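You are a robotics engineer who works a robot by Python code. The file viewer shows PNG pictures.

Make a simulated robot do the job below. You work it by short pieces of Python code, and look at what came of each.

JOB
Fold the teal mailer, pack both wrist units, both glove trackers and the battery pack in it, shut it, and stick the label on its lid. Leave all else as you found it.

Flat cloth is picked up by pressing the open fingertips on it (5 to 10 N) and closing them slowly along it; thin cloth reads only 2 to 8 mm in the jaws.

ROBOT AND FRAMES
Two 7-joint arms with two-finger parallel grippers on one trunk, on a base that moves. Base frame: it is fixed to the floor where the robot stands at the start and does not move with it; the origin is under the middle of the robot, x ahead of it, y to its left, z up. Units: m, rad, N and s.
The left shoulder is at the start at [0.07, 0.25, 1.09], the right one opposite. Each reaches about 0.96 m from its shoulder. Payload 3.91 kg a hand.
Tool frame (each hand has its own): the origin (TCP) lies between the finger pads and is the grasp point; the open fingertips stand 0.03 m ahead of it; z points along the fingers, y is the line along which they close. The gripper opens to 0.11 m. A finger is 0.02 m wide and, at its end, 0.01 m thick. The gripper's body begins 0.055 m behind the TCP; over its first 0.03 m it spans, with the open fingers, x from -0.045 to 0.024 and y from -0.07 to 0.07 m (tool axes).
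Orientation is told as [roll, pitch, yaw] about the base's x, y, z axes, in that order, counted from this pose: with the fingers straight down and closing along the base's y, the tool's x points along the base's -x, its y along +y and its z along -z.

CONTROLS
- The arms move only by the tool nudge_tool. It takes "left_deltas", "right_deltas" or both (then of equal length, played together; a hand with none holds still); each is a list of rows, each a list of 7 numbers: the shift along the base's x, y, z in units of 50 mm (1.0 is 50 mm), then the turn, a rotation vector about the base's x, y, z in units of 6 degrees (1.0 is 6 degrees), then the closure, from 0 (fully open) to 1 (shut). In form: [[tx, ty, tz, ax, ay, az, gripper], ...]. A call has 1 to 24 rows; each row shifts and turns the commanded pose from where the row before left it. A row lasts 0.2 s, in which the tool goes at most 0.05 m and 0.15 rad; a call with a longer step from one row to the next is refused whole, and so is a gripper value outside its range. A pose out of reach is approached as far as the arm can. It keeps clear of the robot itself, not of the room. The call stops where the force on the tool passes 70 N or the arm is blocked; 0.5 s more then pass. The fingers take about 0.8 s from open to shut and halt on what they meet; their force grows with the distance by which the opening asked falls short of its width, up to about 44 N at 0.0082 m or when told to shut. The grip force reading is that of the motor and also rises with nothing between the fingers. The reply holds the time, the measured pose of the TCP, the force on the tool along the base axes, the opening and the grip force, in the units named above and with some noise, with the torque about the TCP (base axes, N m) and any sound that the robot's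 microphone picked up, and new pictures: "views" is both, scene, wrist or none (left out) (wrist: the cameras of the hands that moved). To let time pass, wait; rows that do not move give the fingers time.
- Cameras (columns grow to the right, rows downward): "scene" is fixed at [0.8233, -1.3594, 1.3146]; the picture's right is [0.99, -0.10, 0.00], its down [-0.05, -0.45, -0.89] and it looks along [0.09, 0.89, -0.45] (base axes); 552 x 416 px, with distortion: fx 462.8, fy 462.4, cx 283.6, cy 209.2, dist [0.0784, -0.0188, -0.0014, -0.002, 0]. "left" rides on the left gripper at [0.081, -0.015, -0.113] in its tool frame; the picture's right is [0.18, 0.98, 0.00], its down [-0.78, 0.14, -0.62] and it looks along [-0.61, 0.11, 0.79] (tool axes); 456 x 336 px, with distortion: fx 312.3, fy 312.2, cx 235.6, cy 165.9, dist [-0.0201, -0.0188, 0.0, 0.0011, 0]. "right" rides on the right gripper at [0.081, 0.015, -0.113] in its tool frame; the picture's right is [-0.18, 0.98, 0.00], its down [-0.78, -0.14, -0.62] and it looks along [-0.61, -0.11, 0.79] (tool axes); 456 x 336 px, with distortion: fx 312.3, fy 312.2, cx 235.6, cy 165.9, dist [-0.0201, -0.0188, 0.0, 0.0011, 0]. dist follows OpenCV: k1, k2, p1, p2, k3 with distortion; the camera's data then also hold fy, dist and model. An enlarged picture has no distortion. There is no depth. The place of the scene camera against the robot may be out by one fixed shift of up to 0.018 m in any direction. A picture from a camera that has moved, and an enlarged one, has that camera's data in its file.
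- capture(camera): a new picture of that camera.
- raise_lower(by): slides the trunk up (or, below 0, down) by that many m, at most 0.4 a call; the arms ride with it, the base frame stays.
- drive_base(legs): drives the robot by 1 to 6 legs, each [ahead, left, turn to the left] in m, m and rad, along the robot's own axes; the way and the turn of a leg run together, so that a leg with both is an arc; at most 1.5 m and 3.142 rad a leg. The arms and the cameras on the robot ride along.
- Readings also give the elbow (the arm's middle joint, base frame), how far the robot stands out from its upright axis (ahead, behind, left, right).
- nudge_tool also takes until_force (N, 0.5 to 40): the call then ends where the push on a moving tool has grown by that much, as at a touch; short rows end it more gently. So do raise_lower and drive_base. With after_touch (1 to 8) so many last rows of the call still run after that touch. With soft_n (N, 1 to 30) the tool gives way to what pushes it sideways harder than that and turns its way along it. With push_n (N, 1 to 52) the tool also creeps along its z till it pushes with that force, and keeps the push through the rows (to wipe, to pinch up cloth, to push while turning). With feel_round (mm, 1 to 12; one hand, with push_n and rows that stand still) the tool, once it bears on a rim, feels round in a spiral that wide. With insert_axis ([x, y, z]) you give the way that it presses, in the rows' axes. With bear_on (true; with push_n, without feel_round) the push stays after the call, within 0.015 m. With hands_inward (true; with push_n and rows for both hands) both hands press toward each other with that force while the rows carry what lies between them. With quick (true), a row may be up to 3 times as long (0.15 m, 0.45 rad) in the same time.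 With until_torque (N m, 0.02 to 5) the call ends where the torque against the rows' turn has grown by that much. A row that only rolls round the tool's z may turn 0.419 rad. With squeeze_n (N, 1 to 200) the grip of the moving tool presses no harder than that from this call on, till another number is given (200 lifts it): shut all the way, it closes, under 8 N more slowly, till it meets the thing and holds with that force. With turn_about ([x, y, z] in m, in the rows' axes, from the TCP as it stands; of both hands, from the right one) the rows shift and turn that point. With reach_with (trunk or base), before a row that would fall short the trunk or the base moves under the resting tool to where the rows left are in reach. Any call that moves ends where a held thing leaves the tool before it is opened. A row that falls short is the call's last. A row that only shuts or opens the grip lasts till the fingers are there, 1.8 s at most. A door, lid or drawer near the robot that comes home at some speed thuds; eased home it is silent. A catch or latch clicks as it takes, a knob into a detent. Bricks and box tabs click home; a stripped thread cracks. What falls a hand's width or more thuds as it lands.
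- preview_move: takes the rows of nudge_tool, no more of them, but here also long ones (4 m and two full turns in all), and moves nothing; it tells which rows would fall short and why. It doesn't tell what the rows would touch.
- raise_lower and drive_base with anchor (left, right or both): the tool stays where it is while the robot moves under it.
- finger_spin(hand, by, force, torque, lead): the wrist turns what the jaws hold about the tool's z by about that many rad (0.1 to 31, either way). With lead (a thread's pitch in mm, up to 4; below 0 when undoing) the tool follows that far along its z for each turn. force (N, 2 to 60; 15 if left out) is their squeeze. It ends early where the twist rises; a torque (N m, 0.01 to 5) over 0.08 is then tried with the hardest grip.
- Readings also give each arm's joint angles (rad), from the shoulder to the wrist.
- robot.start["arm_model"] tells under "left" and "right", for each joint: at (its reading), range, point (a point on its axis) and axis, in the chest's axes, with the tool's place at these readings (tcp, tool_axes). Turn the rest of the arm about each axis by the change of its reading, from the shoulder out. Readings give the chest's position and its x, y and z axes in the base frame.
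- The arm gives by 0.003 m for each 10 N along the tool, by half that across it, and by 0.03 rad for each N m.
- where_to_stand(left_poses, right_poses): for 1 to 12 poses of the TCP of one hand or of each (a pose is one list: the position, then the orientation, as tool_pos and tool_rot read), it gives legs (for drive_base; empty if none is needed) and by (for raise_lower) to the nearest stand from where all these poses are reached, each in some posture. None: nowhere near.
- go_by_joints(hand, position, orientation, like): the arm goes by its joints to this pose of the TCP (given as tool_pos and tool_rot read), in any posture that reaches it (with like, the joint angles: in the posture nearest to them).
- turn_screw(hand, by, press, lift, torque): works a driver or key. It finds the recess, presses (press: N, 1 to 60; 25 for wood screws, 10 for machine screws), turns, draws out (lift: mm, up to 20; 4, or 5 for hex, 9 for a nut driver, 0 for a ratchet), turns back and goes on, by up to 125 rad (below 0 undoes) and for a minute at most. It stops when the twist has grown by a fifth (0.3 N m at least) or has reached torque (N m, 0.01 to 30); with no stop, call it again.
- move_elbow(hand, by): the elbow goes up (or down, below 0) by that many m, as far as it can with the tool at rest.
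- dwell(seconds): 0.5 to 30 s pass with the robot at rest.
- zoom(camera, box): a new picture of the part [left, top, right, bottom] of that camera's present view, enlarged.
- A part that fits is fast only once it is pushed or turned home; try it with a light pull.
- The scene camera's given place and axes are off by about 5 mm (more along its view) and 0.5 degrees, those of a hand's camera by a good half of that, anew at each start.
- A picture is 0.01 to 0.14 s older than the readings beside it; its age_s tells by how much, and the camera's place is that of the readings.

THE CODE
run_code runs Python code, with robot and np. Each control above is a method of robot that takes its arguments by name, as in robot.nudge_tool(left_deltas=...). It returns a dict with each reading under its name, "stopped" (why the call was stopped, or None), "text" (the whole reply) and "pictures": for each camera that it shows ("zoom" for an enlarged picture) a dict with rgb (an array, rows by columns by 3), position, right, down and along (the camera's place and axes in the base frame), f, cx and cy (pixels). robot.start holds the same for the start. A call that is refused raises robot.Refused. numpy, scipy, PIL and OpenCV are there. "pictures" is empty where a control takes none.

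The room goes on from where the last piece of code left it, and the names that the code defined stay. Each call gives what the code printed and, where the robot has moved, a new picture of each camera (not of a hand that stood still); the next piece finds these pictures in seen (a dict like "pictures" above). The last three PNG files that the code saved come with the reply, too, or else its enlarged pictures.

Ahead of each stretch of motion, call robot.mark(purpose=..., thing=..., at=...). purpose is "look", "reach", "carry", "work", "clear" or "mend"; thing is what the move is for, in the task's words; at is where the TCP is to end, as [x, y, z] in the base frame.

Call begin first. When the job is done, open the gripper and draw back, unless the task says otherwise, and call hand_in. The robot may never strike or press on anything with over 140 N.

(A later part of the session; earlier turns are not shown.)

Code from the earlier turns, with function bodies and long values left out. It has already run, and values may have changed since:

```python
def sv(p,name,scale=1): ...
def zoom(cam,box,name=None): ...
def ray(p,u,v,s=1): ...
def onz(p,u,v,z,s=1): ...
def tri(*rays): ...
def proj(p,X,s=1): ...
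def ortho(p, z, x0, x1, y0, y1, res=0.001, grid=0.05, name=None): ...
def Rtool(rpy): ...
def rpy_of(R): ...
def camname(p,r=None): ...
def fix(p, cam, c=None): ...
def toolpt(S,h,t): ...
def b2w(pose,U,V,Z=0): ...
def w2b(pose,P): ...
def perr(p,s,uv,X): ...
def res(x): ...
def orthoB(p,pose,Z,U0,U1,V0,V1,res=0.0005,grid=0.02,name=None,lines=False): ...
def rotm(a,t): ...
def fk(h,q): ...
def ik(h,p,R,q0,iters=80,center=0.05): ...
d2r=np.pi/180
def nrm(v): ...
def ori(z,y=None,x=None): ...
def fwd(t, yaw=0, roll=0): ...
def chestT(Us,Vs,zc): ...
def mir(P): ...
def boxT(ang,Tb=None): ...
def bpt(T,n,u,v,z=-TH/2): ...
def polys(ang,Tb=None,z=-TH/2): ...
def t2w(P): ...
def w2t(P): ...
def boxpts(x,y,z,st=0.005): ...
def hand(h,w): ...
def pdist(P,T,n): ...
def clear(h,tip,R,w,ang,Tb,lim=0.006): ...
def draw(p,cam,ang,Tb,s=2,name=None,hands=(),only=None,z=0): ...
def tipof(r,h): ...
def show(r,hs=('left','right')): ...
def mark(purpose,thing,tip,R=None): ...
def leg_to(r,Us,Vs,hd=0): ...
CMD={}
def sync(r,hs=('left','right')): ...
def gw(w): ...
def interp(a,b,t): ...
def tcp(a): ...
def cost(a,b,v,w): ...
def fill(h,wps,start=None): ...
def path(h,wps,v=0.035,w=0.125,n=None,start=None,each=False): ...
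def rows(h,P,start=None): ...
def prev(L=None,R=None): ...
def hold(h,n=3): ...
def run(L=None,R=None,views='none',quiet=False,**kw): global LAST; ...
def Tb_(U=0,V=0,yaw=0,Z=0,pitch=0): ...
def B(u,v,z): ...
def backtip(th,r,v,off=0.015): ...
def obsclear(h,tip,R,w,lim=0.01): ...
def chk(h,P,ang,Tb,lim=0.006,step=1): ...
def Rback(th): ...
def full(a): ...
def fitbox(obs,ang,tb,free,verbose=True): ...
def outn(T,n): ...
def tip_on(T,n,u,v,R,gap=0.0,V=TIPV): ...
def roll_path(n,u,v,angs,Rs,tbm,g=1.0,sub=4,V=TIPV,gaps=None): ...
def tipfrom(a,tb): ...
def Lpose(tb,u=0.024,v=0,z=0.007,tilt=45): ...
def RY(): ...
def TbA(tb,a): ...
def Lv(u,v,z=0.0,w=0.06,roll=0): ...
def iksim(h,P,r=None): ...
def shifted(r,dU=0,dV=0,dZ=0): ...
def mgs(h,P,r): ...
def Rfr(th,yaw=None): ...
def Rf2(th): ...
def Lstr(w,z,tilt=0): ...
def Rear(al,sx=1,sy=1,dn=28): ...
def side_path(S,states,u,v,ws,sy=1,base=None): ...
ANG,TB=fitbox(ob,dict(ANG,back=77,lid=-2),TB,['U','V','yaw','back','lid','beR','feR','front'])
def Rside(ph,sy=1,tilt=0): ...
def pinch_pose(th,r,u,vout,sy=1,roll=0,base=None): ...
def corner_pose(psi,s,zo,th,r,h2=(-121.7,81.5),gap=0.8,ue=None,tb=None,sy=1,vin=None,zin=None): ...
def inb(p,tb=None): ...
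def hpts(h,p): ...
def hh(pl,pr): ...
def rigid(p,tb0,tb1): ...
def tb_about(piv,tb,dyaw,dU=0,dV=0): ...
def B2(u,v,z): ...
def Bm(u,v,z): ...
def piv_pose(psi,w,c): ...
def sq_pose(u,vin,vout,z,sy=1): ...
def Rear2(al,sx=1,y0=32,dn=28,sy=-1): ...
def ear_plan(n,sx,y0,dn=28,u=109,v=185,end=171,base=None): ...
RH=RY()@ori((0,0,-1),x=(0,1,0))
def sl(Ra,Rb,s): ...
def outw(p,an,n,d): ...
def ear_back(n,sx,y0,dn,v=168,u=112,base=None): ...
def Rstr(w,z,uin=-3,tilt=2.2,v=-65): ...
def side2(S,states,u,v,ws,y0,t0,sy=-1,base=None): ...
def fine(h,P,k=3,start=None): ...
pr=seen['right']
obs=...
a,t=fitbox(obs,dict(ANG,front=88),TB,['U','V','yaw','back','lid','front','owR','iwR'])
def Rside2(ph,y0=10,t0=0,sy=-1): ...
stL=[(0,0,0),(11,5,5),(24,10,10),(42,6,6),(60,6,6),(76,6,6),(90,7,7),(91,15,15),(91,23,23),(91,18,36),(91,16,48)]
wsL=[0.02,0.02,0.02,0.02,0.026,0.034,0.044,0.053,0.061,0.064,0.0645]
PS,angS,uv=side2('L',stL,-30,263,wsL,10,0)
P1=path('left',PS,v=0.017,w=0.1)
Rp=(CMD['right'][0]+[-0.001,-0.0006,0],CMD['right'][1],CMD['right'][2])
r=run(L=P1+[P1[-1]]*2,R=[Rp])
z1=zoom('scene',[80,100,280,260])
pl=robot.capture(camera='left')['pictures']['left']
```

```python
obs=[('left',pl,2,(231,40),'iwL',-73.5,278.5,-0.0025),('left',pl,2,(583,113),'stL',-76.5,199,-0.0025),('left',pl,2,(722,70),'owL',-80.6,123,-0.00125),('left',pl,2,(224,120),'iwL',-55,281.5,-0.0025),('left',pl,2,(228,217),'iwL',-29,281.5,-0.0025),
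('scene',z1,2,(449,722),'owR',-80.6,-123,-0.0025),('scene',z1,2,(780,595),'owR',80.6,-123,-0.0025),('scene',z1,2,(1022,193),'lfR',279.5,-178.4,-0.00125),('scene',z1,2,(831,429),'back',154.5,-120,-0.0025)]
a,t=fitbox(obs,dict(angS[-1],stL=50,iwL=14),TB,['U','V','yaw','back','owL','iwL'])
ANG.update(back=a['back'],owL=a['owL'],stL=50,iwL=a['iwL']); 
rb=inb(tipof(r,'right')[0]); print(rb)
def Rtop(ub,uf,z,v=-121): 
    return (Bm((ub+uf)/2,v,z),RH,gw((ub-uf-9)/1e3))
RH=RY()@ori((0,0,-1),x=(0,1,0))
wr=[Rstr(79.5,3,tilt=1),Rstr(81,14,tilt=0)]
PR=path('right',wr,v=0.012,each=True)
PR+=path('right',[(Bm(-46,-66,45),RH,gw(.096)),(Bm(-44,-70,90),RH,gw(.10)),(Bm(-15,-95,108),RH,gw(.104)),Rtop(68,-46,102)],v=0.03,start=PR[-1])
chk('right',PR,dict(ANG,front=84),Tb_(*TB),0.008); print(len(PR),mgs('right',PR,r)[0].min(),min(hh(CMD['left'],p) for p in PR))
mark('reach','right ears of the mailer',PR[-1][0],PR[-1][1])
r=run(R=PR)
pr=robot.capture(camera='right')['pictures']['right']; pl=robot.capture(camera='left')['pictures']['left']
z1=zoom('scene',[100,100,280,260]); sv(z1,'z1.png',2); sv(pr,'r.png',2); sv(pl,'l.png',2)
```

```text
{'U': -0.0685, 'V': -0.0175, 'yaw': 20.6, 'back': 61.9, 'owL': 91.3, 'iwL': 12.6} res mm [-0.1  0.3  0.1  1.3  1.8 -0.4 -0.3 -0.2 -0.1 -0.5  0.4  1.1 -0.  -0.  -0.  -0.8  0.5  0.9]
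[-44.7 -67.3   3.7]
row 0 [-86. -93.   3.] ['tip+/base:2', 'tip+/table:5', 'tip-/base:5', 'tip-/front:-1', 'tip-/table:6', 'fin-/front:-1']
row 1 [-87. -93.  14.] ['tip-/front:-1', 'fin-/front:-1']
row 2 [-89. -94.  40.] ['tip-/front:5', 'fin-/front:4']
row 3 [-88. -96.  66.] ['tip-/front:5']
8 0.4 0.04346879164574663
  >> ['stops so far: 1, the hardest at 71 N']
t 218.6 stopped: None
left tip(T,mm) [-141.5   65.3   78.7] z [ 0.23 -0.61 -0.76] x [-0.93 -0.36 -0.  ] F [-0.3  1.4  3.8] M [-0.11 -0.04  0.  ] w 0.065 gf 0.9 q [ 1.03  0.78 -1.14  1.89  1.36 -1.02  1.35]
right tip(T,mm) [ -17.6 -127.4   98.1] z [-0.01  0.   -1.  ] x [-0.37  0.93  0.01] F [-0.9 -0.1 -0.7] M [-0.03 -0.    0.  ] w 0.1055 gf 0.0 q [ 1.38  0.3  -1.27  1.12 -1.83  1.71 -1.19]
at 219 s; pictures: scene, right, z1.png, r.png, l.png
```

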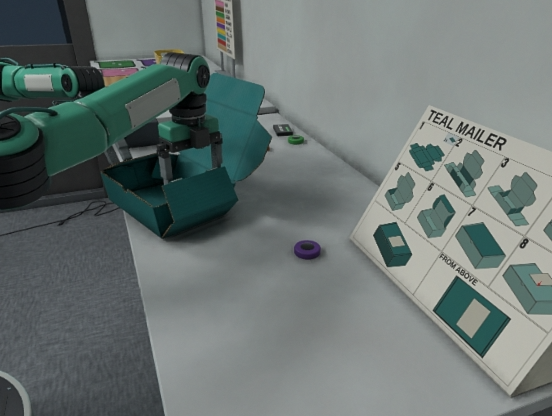

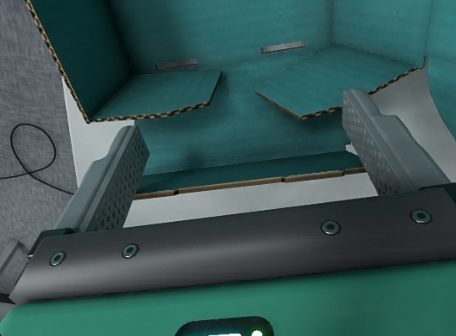

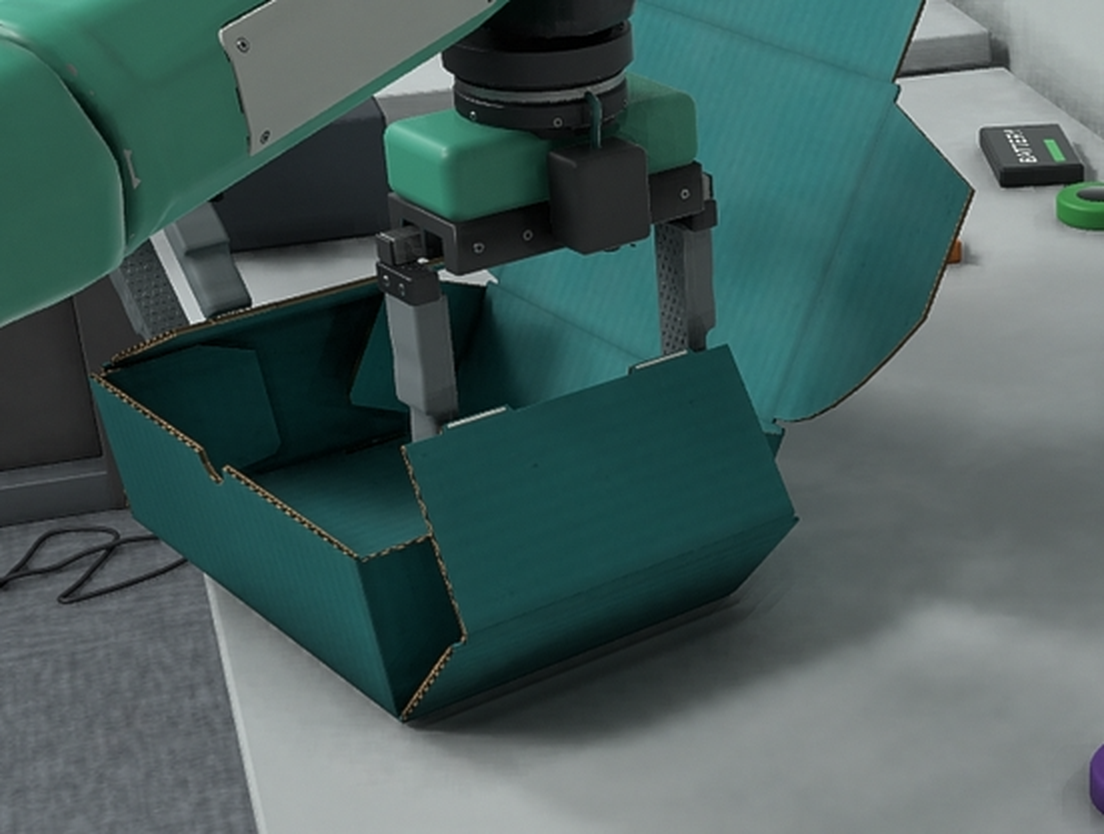

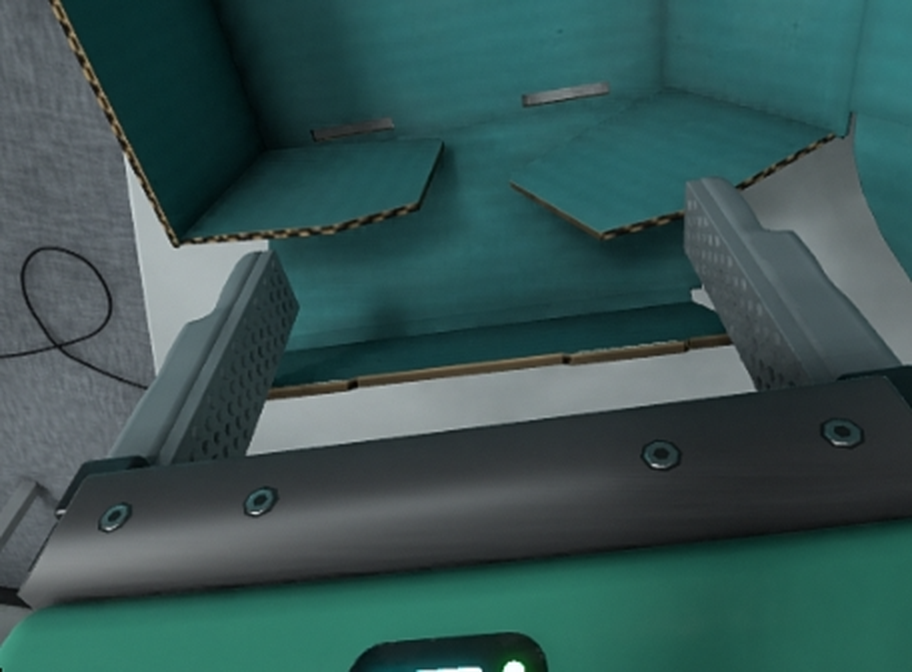

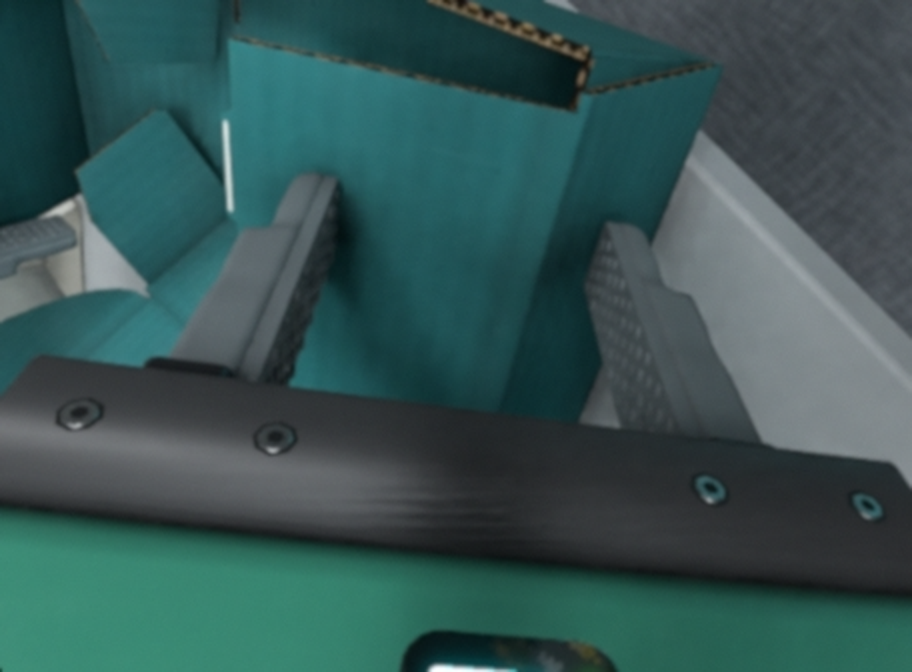

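```python
obs=[('right',pr,2,(177,243),'front',-154.5,-120,-0.00125),('right',pr,2,(417,208),'feR',-136.8,-195,-0.00125),('right',pr,2,(443,143),'feR',-86.5,-195,0),
('right',pr,2,(353,129),'base',-42,-116),('right',pr,2,(565,95),'base',42,-116),('right',pr,2,(601,237),'beR',136.4,-195,-0.00125),('right',pr,2,(511,183),'beR',86.5,-195,-0.00125),('right',pr,2,(846,136),'back',154.5,-120,-0.00125),
('right',pr,2,(355,385),'iwR',-28,-280,-0.00125),('right',pr,2,(566,360),'iwR',28,-280,-0.00125),
('scene',z1,2,(403,721),'owR',-80.6,-123,-0.0025),('scene',z1,2,(733,595),'owR',80.6,-123,-0.0025),('scene',z1,2,(361,558),'front',-154.5,-120,-0.00125),('scene',z1,2,(93,375),'front',-154.5,120,-0.00125),('scene',z1,2,(450,647),'owR',-80.6,-199,-0.0025),('scene',z1,2,(973,191),'lfR',279.5,-178.4,-0.00125)]
a,t=fitbox(obs,dict(ANG,front=80),TB,['U','V','yaw','Z','back','lid','front','feR','beR','owR','iwR'])
draw(pr,'right',a,Tb_(*t),2,'d2.png',z=-0.00125,only=['beR','back','owR','iwR','front','feR'])
T_=boxT(a,Tb_(*t))
for n,u,v in[('feR',-149.5,-171),('feR',-136.8,-195),('beR',148.6,-171),('beR',136.4,-195),('iwR',0,-281.5)]: print(n,inb(bpt(T_,n,u,v),t))
print(inb(tipof(r,'right')[0],t),inb(CMD['right'][0],t))
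```

```text
{'U': -0.0673, 'V': -0.0171, 'yaw': 20.5, 'Z': -0.0004, 'back': 61.1, 'lid': 0.6, 'front': 83.9, 'feR': 87.1, 'beR': 82.1, 'owR': 48.2, 'iwR': 46.6} res mm [-0.2  1.   0.8  0.   0.3 -0.2 -0.4 -0.4  0.6 -0.5  0.  -0.2  0.1  0.1  0.   0.5 -2.2  0.1  0.9  0.1 -0.2  1.4 -0.4  0.  -1.3 -0.   0.2 -0.2  1.
  0.  -0.   0. ]
feR [ -36.2 -122.5   73.7]
feR [ -11.1 -123.7   63.6]
beR [  68.7 -127.    83.7]
beR [  42.  -130.3   84.5]
iwR [  -0.  -138.1  127.6]
[   7.9 -120.7   98.4] [   9.5 -119.9  102.4]
at 219 s; pictures: d2.png
```

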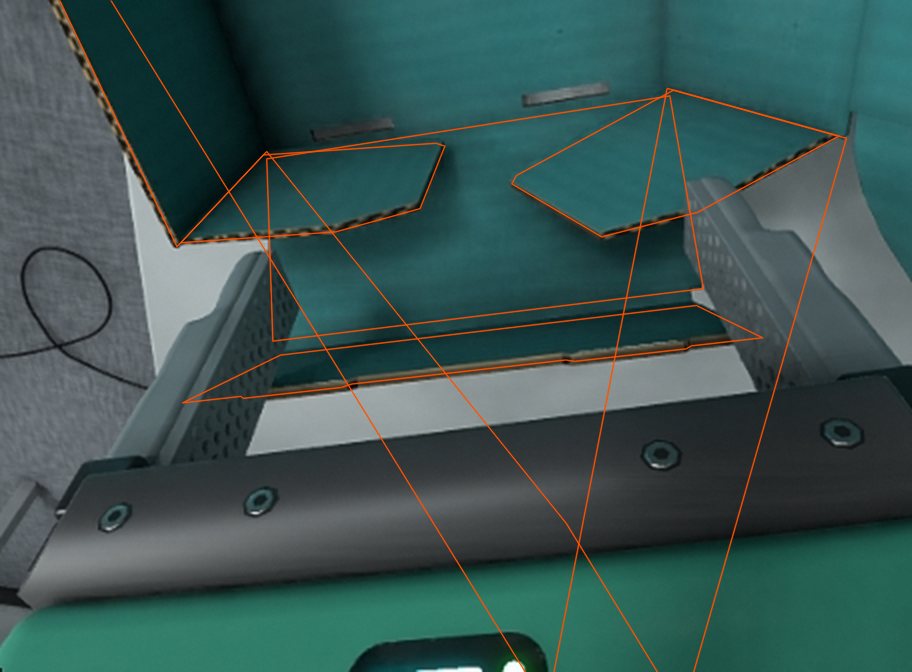

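```python
TB[:]=[t[0],t[1],t[2],0]; ANG.update(back=a['back'],lid=a['lid'],front=a['front'],feR=a['feR'],beR=a['beR'],owR=a['owR'],iwR=a['iwR'])
sync(r,['right'])
def ear_xy(lam): return 79.5-85.6*np.cos((53.7+lam)*d2r), 85.6*np.sin((53.7+lam)*d2r)-1.25
wp=[Rtop(71.5,-38,91,-122.5)]
for lam,bu,bz in[(29,2,-1),(25,1.5,-1.3),(21,1,-1.3),(17,0.5,-1),(13,0,-0.8),(9,-0.5,-0.4),(6,-0.5,0),(3.2,0,0)]:
    ub,z=ear_xy(lam); uf=-max(ear_xy(min(lam,6.5))[0],0)-1.0
    wp.append(Rtop(ub+bu,uf,z+3.5+bz,-122.5))
PR=path('right',wp,v=0.008,each=True)
for p in PR: print(inb(p[0]),round((1-p[2])*110,1))
mark('work','right ears of the mailer',PR[-1][0],PR[-1][1])
r=run(R=PR+[PR[-1]]*2)
pr=robot.capture(camera='right')['pictures']['right']; pl=robot.capture(camera='left')['pictures']['left']
z1=zoom('scene',[100,100,280,260]); sv(z1,'z1.png',2); sv(pr,'r.png',2); sv(pl,'l.png',2)
```

```text
[  12.3 -121.6   94.5] 102.8
[  16.8 -122.5   91. ] 100.5
[  16.3 -122.5   86.2] 99.6
[  13.1 -122.5   84.9] 93.2
[  10.  -122.5   83.5] 86.9
[   6.9 -122.5   82. ] 80.7
[   3.8 -122.5   80.1] 74.6
[   0.9 -122.5   77.9] 68.7
[  -0.8 -122.5   76.2] 64.1
[  -0.5 -122.5   74. ] 57.5
  >> ['stops so far: 1, the hardest at 71 N']
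t 221.1 stopped: None
left tip(T,mm) [-141.7   65.4   78.5] z [ 0.23 -0.6  -0.76] x [-0.93 -0.36 -0.  ] F [ 0.7 -0.   3.6] M [-0.11 -0.04  0.09] w 0.065 gf 1.4 q [ 1.03  0.78 -1.14  1.89  1.36 -1.02  1.35]
right tip(T,mm) [ -27.  -133.5   77.8] z [ 0.  0. -1.] x [-0.35  0.94  0.  ] F [-1.7 -1.4  4.8] M [ 0.01 -0.11 -0.02] w 0.0569 gf 0.0 q [ 1.34  0.33 -1.28  1.18 -1.85  1.68 -1.14]
left meanF [1.28 0.56 2.26]
right meanF [-1.63 -1.11  5.16]
at 221 s; pictures: scene, right, z1.png, r.png, l.png
```

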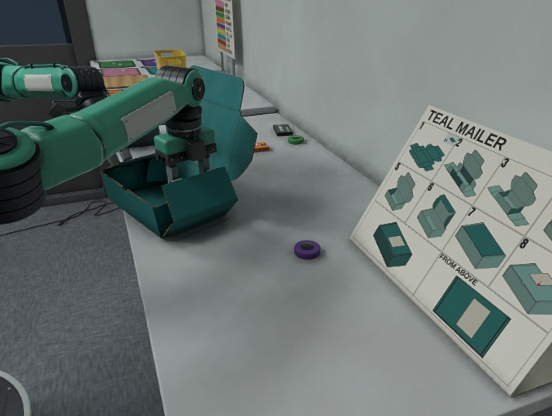

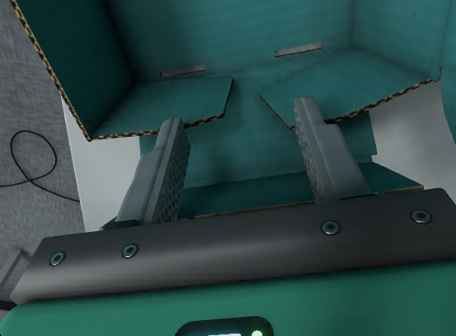

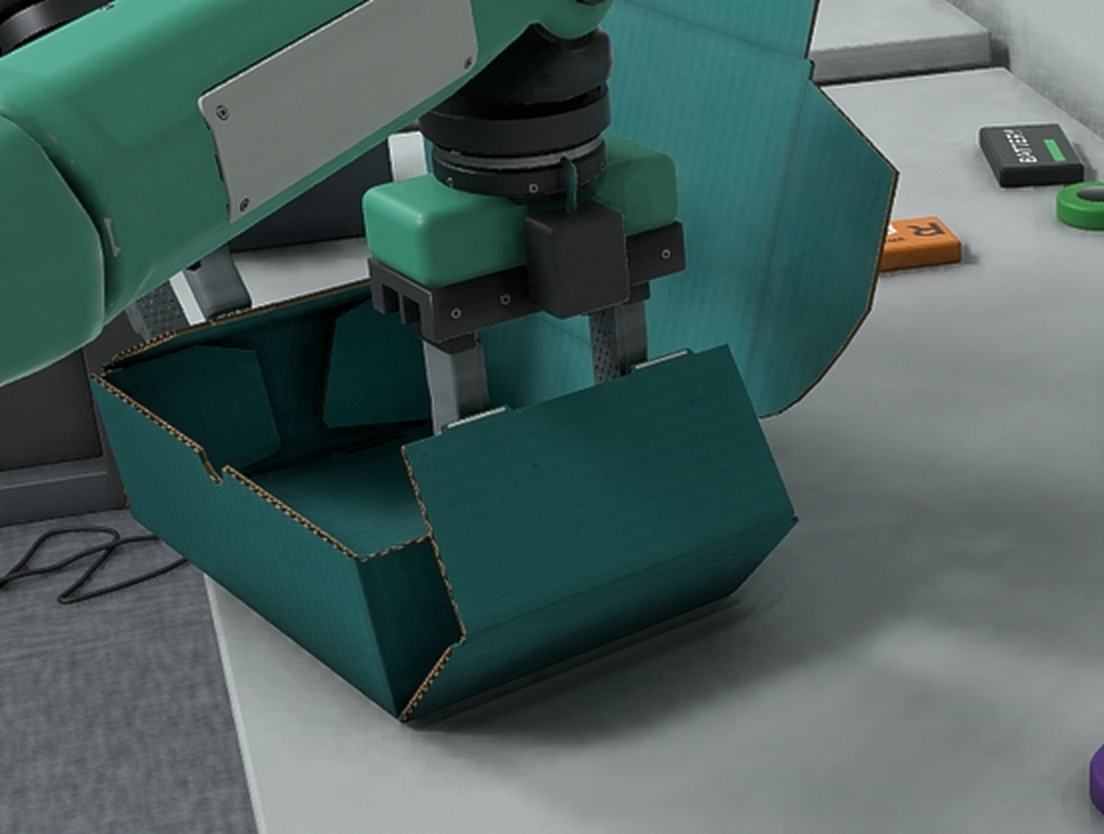

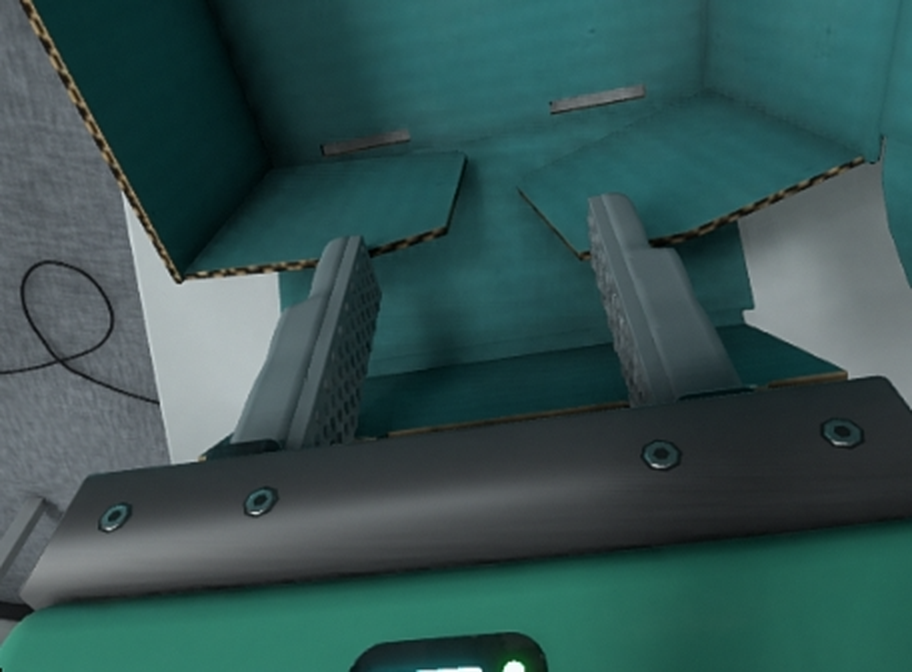

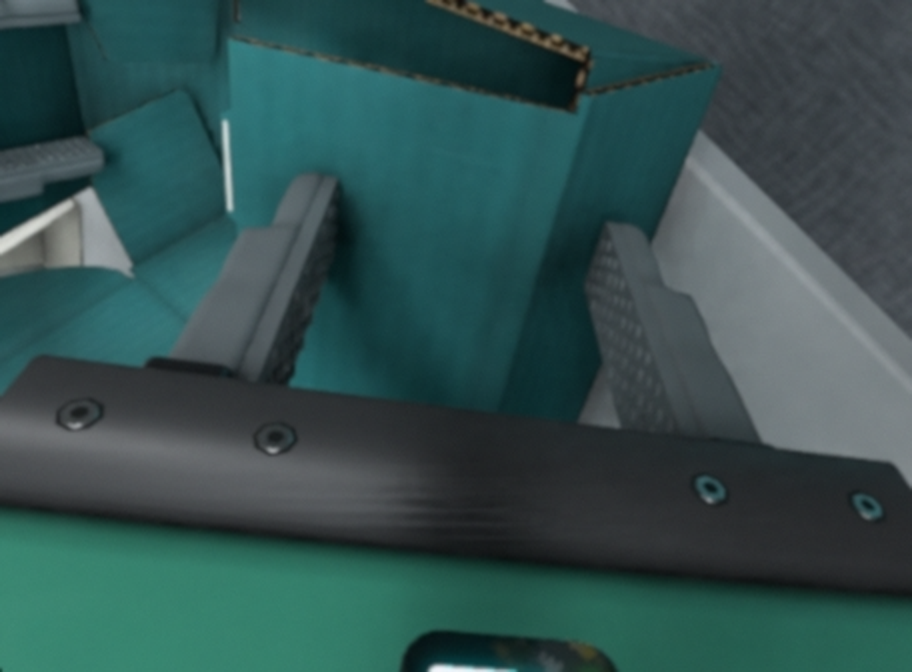

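```python
obs=[('right',pr,2,(180,279),'front',-154.5,-120,-0.00125),('right',pr,2,(447,231),'feR',-136.8,-195,-0.00125),('right',pr,2,(466,157),'feR',-86.5,-195,0),
('right',pr,2,(365,142),'base',-42,-116),('right',pr,2,(597,99),'base',42,-116),('right',pr,2,(581,257),'beR',136.4,-195,-0.00125),('right',pr,2,(518,190),'beR',86.5,-195,-0.00125),('right',pr,2,(876,159),'back',154.5,-120,-0.00125),
('scene',z1,2,(403,721),'owR',-80.6,-123,-0.0025),('scene',z1,2,(733,595),'owR',80.6,-123,-0.0025),('scene',z1,2,(361,558),'front',-154.5,-120,-0.00125),('scene',z1,2,(93,375),'front',-154.5,120,-0.00125),('scene',z1,2,(899,173),'lfR',279.5,-178.4,-0.00125)]
a,t=fitbox(obs,dict(ANG,back=73),TB,['U','V','yaw','Z','back','lid','front','feR','beR'])
T_=boxT(a,Tb_(*t))
for n,u,v in[('feR',-149.5,-171),('feR',-136.8,-195),('beR',148.6,-171),('beR',136.4,-195)]: print(n,inb(bpt(T_,n,u,v),t))
tp,Rr=tipof(r,'right');w=r['right_gripper_width']
print(inb(tp,t),inb(CMD['right'][0],t),'back pad',inb(tp+Rr[:,1]*w/2,t),'front pad',inb(tp-Rr[:,1]*w/2,t))
z6=zoom('right',[240,80,340,155]); draw(z6,'right',a,Tb_(*t),2,'d2.png',z=-0.00125,only=['beR'])
z7=zoom('left',[10,40,110,115]); draw(z7,'left',a,Tb_(*t),2,'d3.png',z=-0.00125,only=['beR'])
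```

```text
{'U': -0.0685, 'V': -0.0173, 'yaw': 20.6, 'Z': -0.0003, 'back': 74.3, 'lid': -1.8, 'front': 84.6, 'feR': 86.9, 'beR': 80.5} res mm [ 0.2  1.1  1.1  0.3  0.8 -0.6  0.2 -0.1  1.2 -0.3 -0.4  0.2  0.6 -0.3  0.6  1.1 -1.3  1.6 -1.4  0.2 -1.6 -0.1 -0.3 -0.3 -0.1  0.5]
feR [ -35.4 -122.7   73.2]
feR [ -10.3 -124.    62.8]
beR [  49.8 -128.4   78.9]
beR [  23.7 -132.4   73.5]
[  -2.  -123.3   78.1] [   0.6 -122.8   74.3] back pad [  26.4 -123.4   78.2] front pad [ -30.5 -123.2   78. ]
at 221 s; pictures: d2.png, d3.png
```

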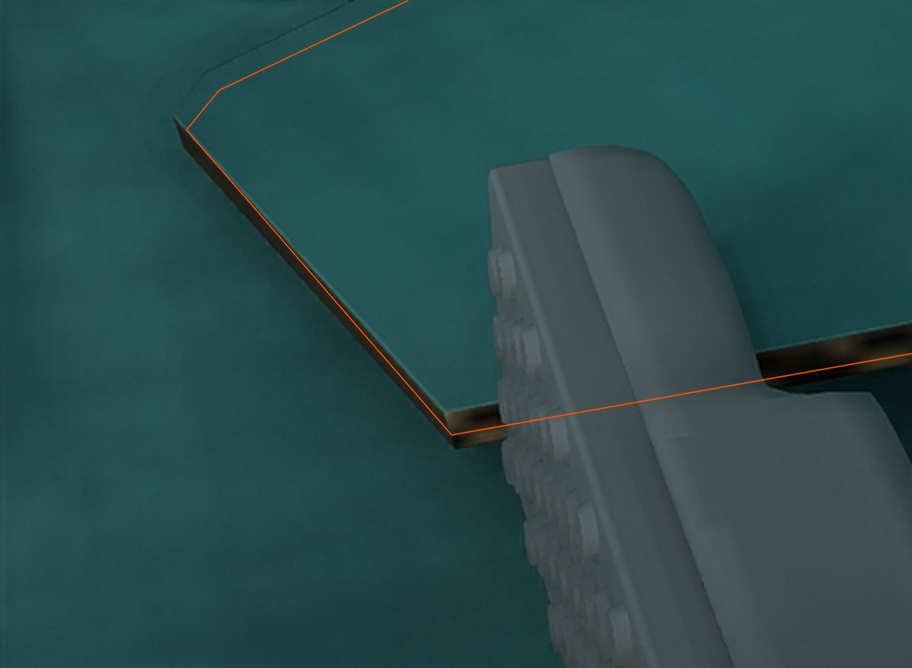

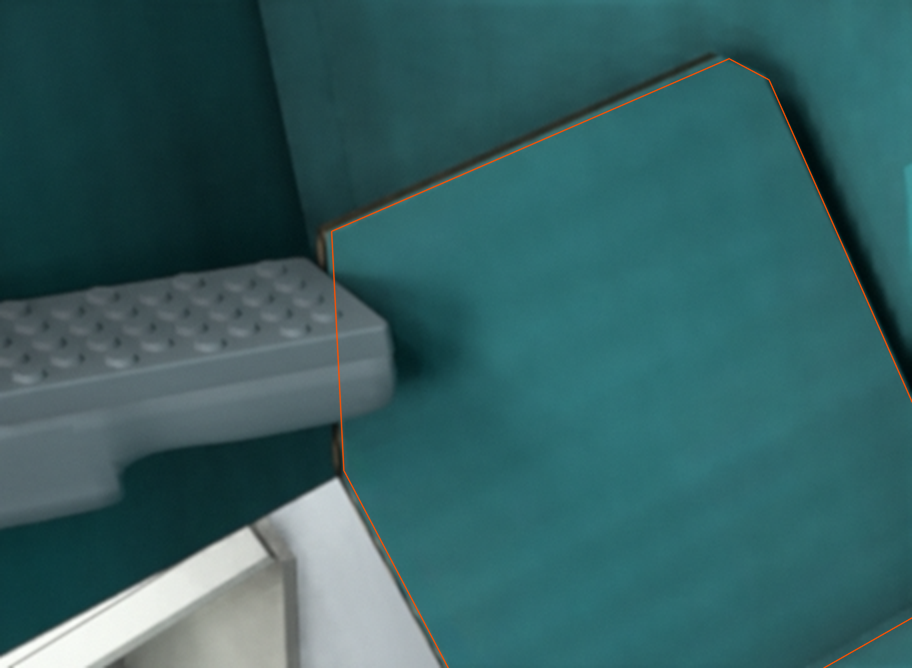

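```python
TB[:]=[t[0],t[1],t[2],0]
c0=inb(CMD['right'][0]); ub0=c0[0]+57.5/2
wp=[]
for lam,dz,uf in[(12.5,0.2,-22),(9,0.5,-15),(6,0.9,-10),(3.2,1.4,-5.5)]:
    du=79.5-90*np.cos((43.3+lam)*d2r)-33.2; dzz=90*np.sin((43.3+lam)*d2r)-1.25-75.9
    ub=ub0+du-0.4*dz; uf+=1.5
    wp.append((Bm((ub+uf)/2,c0[1]+(15.7-lam)*0.15,c0[2]+dzz+dz),RH,gw((ub-uf)/1e3)))
PR=path('right',wp,v=0.005,each=True)
for p in PR: print(inb(p[0]),round((1-p[2])*110,1))
mark('work','right ears of the mailer',PR[-1][0],PR[-1][1])
r=run(R=PR+[PR[-1]]*2)
pr=robot.capture(camera='right')['pictures']['right']; pl=robot.capture(camera='left')['pictures']['left']
z1=zoom('scene',[100,100,280,260]); sv(z1,'z1.png',2); sv(pr,'r.png',2); sv(pl,'l.png',2)
```

```text
[   2.2 -122.3   71.5] 45.5
[   3.5 -121.8   68.6] 33.9
[   4.1 -121.3   66. ] 25.1
[   4.6 -120.9   63.5] 17.1
  >> ['stops so far: 1, the hardest at 71 N']
t 222.4 stopped: None
left tip(T,mm) [-142.5   65.5   78.9] z [ 0.23 -0.6  -0.76] x [-0.93 -0.36 -0.  ] F [0.5 0.4 2.4] M [-0.08 -0.05  0.  ] w 0.065 gf 1.0 q [ 1.03  0.78 -1.14  1.89  1.36 -1.02  1.35]
right tip(T,mm) [ -23.6 -130.1   68.2] z [-0.01  0.   -1.  ] x [-0.34  0.94  0.01] F [-1.6 -1.3  6.8] M [-0.08 -0.02 -0.05] w 0.017 gf 0.1 q [ 1.34  0.31 -1.29  1.14 -1.86  1.66 -1.15]
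left meanF [0.65 0.29 2.18]
right meanF [-2.48 -1.53  5.95]
at 222 s; pictures: scene, right, z1.png, r.png, l.png
```

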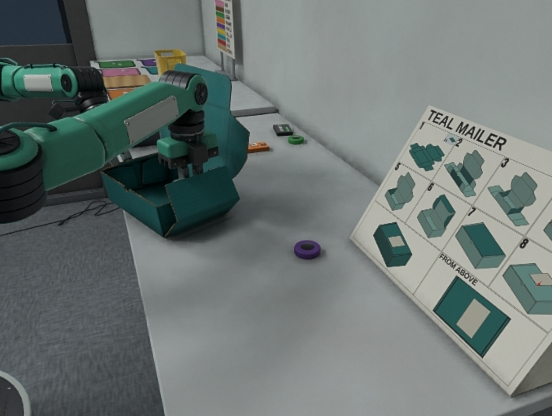

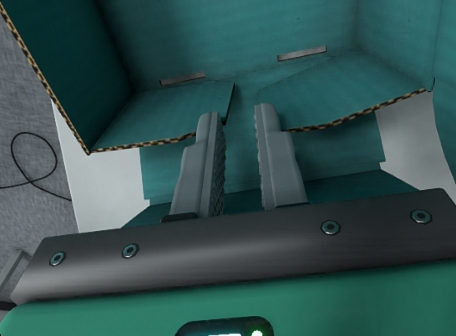

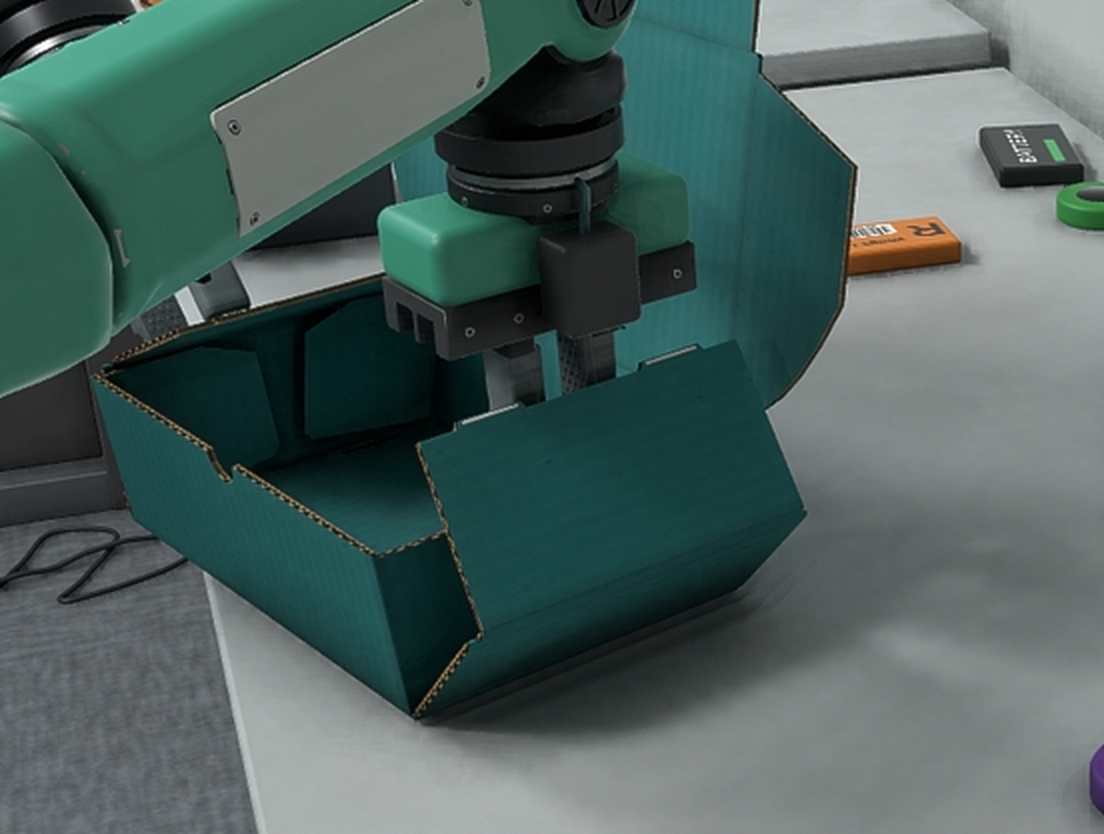

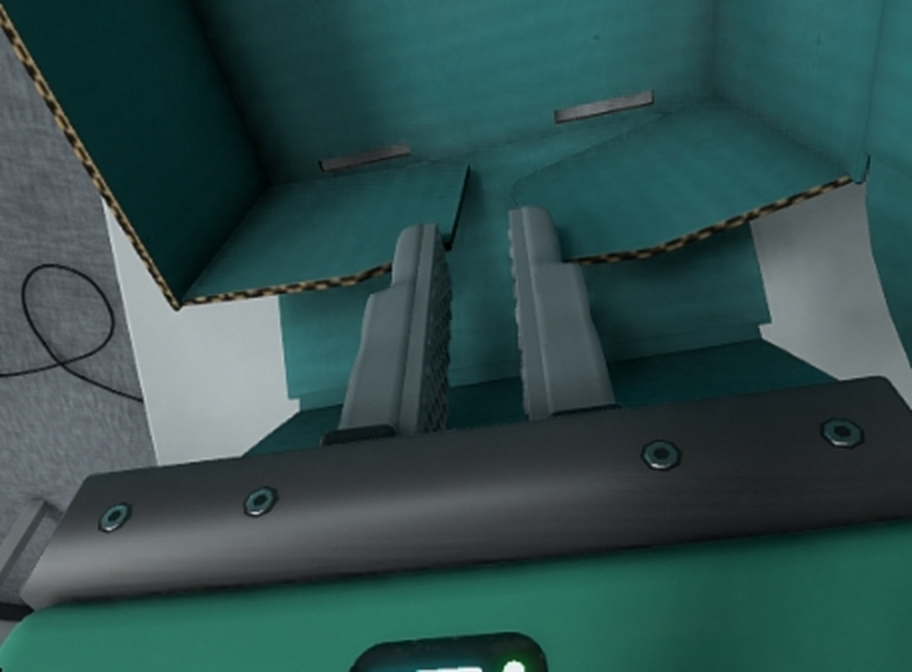

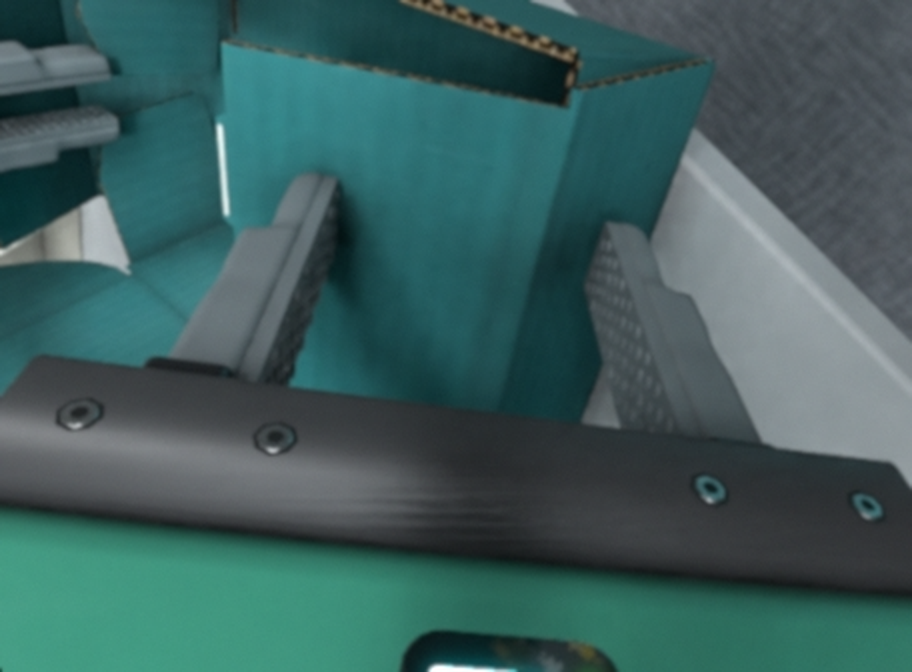

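```python
obs=[('right',pr,2,(178,305),'front',-154.5,-120,-0.00125),('right',pr,2,(450,247),'feR',-136.8,-195,-0.00125),('right',pr,2,(470,167),'feR',-86.5,-195,0),
('right',pr,2,(365,157),'base',-42,-116),('right',pr,2,(604,107),'base',42,-116),('right',pr,2,(511,195),'beR',86.5,-195,-0.00125),('right',pr,2,(859,179),'back',154.5,-120,-0.00125),
('scene',z1,2,(416,718),'owR',-80.6,-123,-0.0025),('scene',z1,2,(741,590),'owR',80.6,-123,-0.0025),('scene',z1,2,(376,554),'front',-154.5,-120,-0.00125),('scene',z1,2,(96,376),'front',-154.5,120,-0.00125),('scene',z1,2,(857,167),'lfR',279.5,-178.4,-0.00125),
('left',pl,2,(223,43),'iwL',-73.5,278.5,-0.0025),('left',pl,2,(574,106),'stL',-76.5,199,-0.0025),('left',pl,2,(714,65),'owL',-80.6,123,-0.00125),('left',pl,2,(218,124),'iwL',-55,281.5,-0.0025),('left',pl,2,(224,219),'iwL',-29,281.5,-0.0025)]
a,t=fitbox(obs,dict(ANG,back=82),TB,['U','V','yaw','back','lid','front','feR','beR','owL','iwL'])
T_=boxT(a,Tb_(*t))
for n,u,v in[('feR',-149.5,-171),('feR',-136.8,-195),('beR',148.6,-171),('beR',136.4,-195),('iwL',0,206),('iwL',0,281.5)]: print(n,inb(bpt(T_,n,u,v),t))
tp,Rr=tipof(r,'right');w=r['right_gripper_width']
print(inb(tp,t),inb(CMD['right'][0],t),'back pad',inb(tp+Rr[:,1]*w/2,t),'front pad',inb(tp-Rr[:,1]*w/2,t))
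tp,Rl=tipof(r,'left');w=r['left_gripper_width']
print('L inner',inb(tp-Rl[:,1]*w/2,t),'outer',inb(tp+Rl[:,1]*w/2,t))
z7=zoom('left',[10,10,120,92]); draw(z7,'left',a,Tb_(*t),2,'d3.png',z=-0.00125,only=['beR','feR'])
z8=zoom('scene',[112,140,182,193]); draw(z8,'scene',a,Tb_(*t),2,'d1.png',z=-0.00125,only=['beL','feL','iwL'])
```

```text
{'U': -0.0654, 'V': -0.0169, 'yaw': 21.9, 'back': 82.7, 'lid': -2.7, 'front': 84.9, 'feR': 87.7, 'beR': 79.6, 'owL': 91.3, 'iwL': 13.2} res mm [-0.5  1.5  0.8  0.3  0.1 -0.5 -0.   0.   0.8 -0.2  1.1 -0.4  0.2  1.4 -0.   1.5 -0.9 -0.2 -0.5  0.1  0.1 -0.5  0.   0.5 -0.1  0.2  0.1  1.5  2.4
 -0.8 -0.3 -0.5  0.  -0.3]
feR [ -34.9 -122.    73. ]
feR [  -9.9 -123.    62.5]
beR [  38.5 -129.2   73.7]
beR [  13.6 -133.5   64.6]
iwL [ -0.  115.9  79.1]
iwL [ -0.   47.7 111.7]
[  -3.4 -120.6   68.2] [  -1.2 -120.2   63.5] back pad [   5.1 -120.9   68.1] front pad [ -11.8 -120.4   68.2]
L inner [-41.2  80.4  99.9] outer [-40.3 130.   57.9]
at 222 s; pictures: d3.png, d1.png
```

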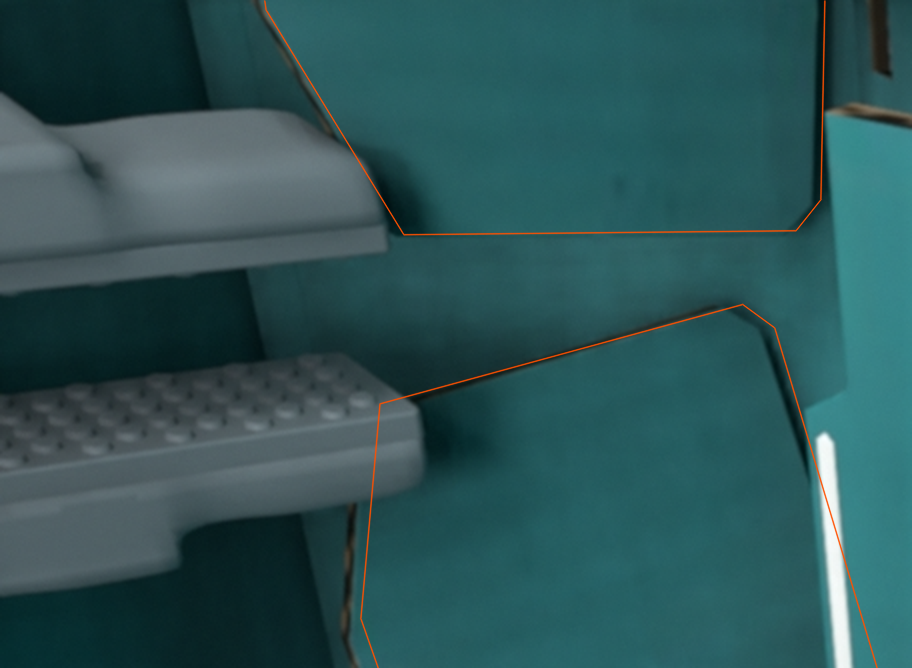

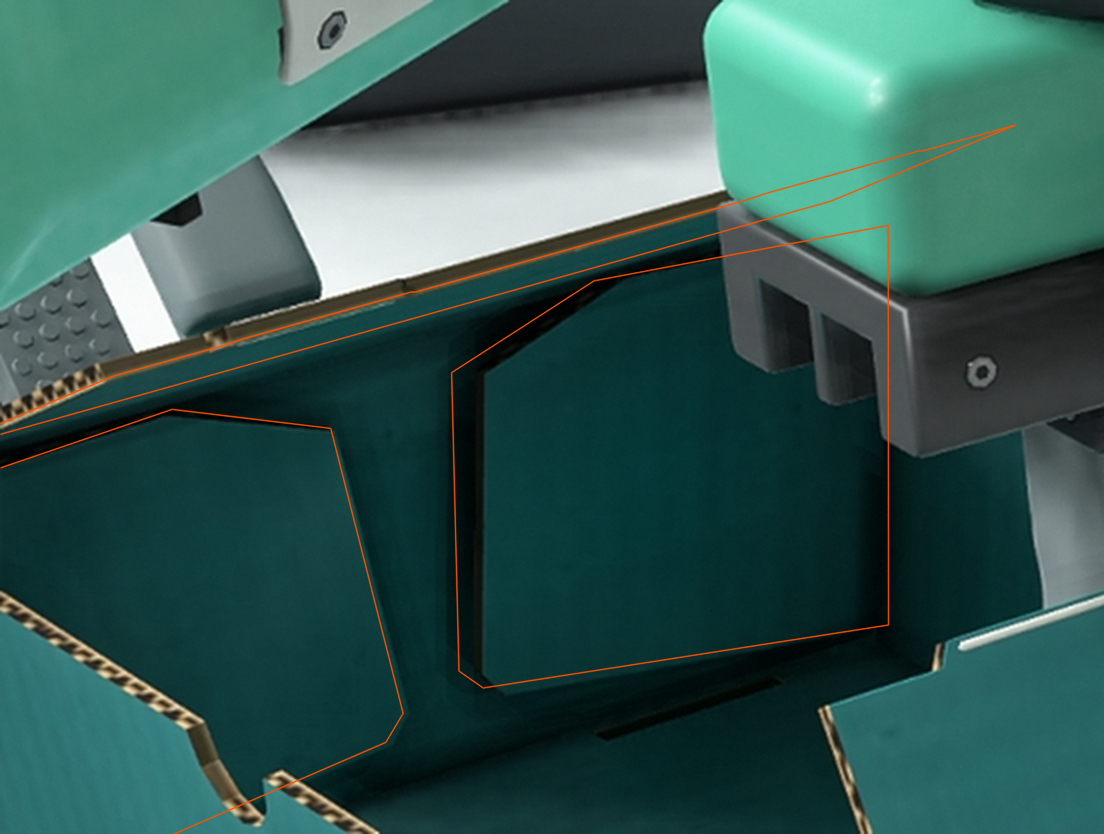

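```python
TB[:]=[t[0],t[1],t[2],0]; ANG.update(back=85,front=87,feR=87.7,beR=80,owL=91,stL=55,iwL=10,feL=92,beL=93)
def roll_pose(th,r,vo,zo,u=-41,sy=-1,h2=None):
    h2=h2 or (116,np.interp(th,[-25,35,90],[79,76.8,75]))
    c,s=np.cos(th*d2r),np.sin(th*d2r)
    vi=h2[0]-r*c-1.25*s; zi=h2[1]-r*s+1.25*c
    rho=np.degrees(np.arctan2(zi-zo,vo-vi)); w=np.hypot(zi-zo,vo-vi)
    R=RY()@fwd(0,0,rho*sy)
    return (Bm(u,-sy*(vi+vo)/2,(zi+zo)/2)-0.0022*R[:,2],R,gw(w/1e3))
sync(r,['left'])
print(inb(CMD['left'][0]),(1-CMD['left'][2])*110, inb(roll_pose(-25.7,41,128.5,56)[0]))
wl=[roll_pose(-15,41,127,55),roll_pose(-3,41,126,54),roll_pose(12,41,125.3,50),roll_pose(27,41.5,125,46)]
PL=[CMD['left']]*2+path('left',wl,v=0.008,w=0.07,each=True)
for p in PL: print(inb(p[0]),round((1-p[2])*110,1),round(hh(p,CMD['right'])*1e3))
c0=inb(CMD['right'][0])
PR=[(Bm(c0[0],c0[1],c0[2]-dz),CMD['right'][1],gw(w_/1e3)) for dz,w_ in[(1.6,13.6),(3.2,10.5)]]
print(mgs('left',PL,r)[0].min())
mark('work','left inner wall of the mailer',PL[-1][0],PL[-1][1])
r=run(L=PL,R=PR)
pr=robot.capture(camera='right')['pictures']['right']; pl=robot.capture(camera='left')['pictures']['left']
z1=zoom('scene',[100,100,280,260]); sv(z1,'z1.png',2); sv(pr,'r.png',2); sv(pl,'l.png',2)
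```

```text
[-40.8 105.2  78.9] 64.5 [-41.  105.5  78.6]
[-40.8 105.2  78.9] 64.5 127
[-40.8 105.2  78.9] 64.5 127
[-40.9 104.2  76.7] 63.0 127
[-41.  103.1  74.5] 61.5 126
[-41.  102.4  72.1] 59.7 120
[-41.  101.6  69.7] 57.9 114
[-41.  101.5  66. ] 55.8 110
[-41.  101.3  62.2] 53.7 107
[-41.  101.8  58.5] 51.0 104
[-41.  102.3  54.8] 48.4 100
0.62
  >> ['stops so far: 1, the hardest at 71 N']
t 224.8 stopped: None
left tip(T,mm) [-140.4   63.5   56.3] z [ 0.1  -0.26 -0.96] x [-0.93 -0.37  0.  ] F [-0.1  0.3  5. ] M [-0.11 -0.04  0.  ] w 0.0486 gf 0.1 q [ 1.22  0.6  -1.3   1.76  1.32 -1.41  1.5 ]
right tip(T,mm) [ -22.7 -131.1   65.7] z [-0.  0. -1.] x [-0.35  0.94  0.  ] F [-0.2 -2.2  7.8] M [-0.07  0.07  0.  ] w 0.0091 gf 0.1 q [ 1.34  0.31 -1.29  1.14 -1.86  1.66 -1.16]
at 225 s; pictures: scene, right, left, z1.png, r.png, l.png
```

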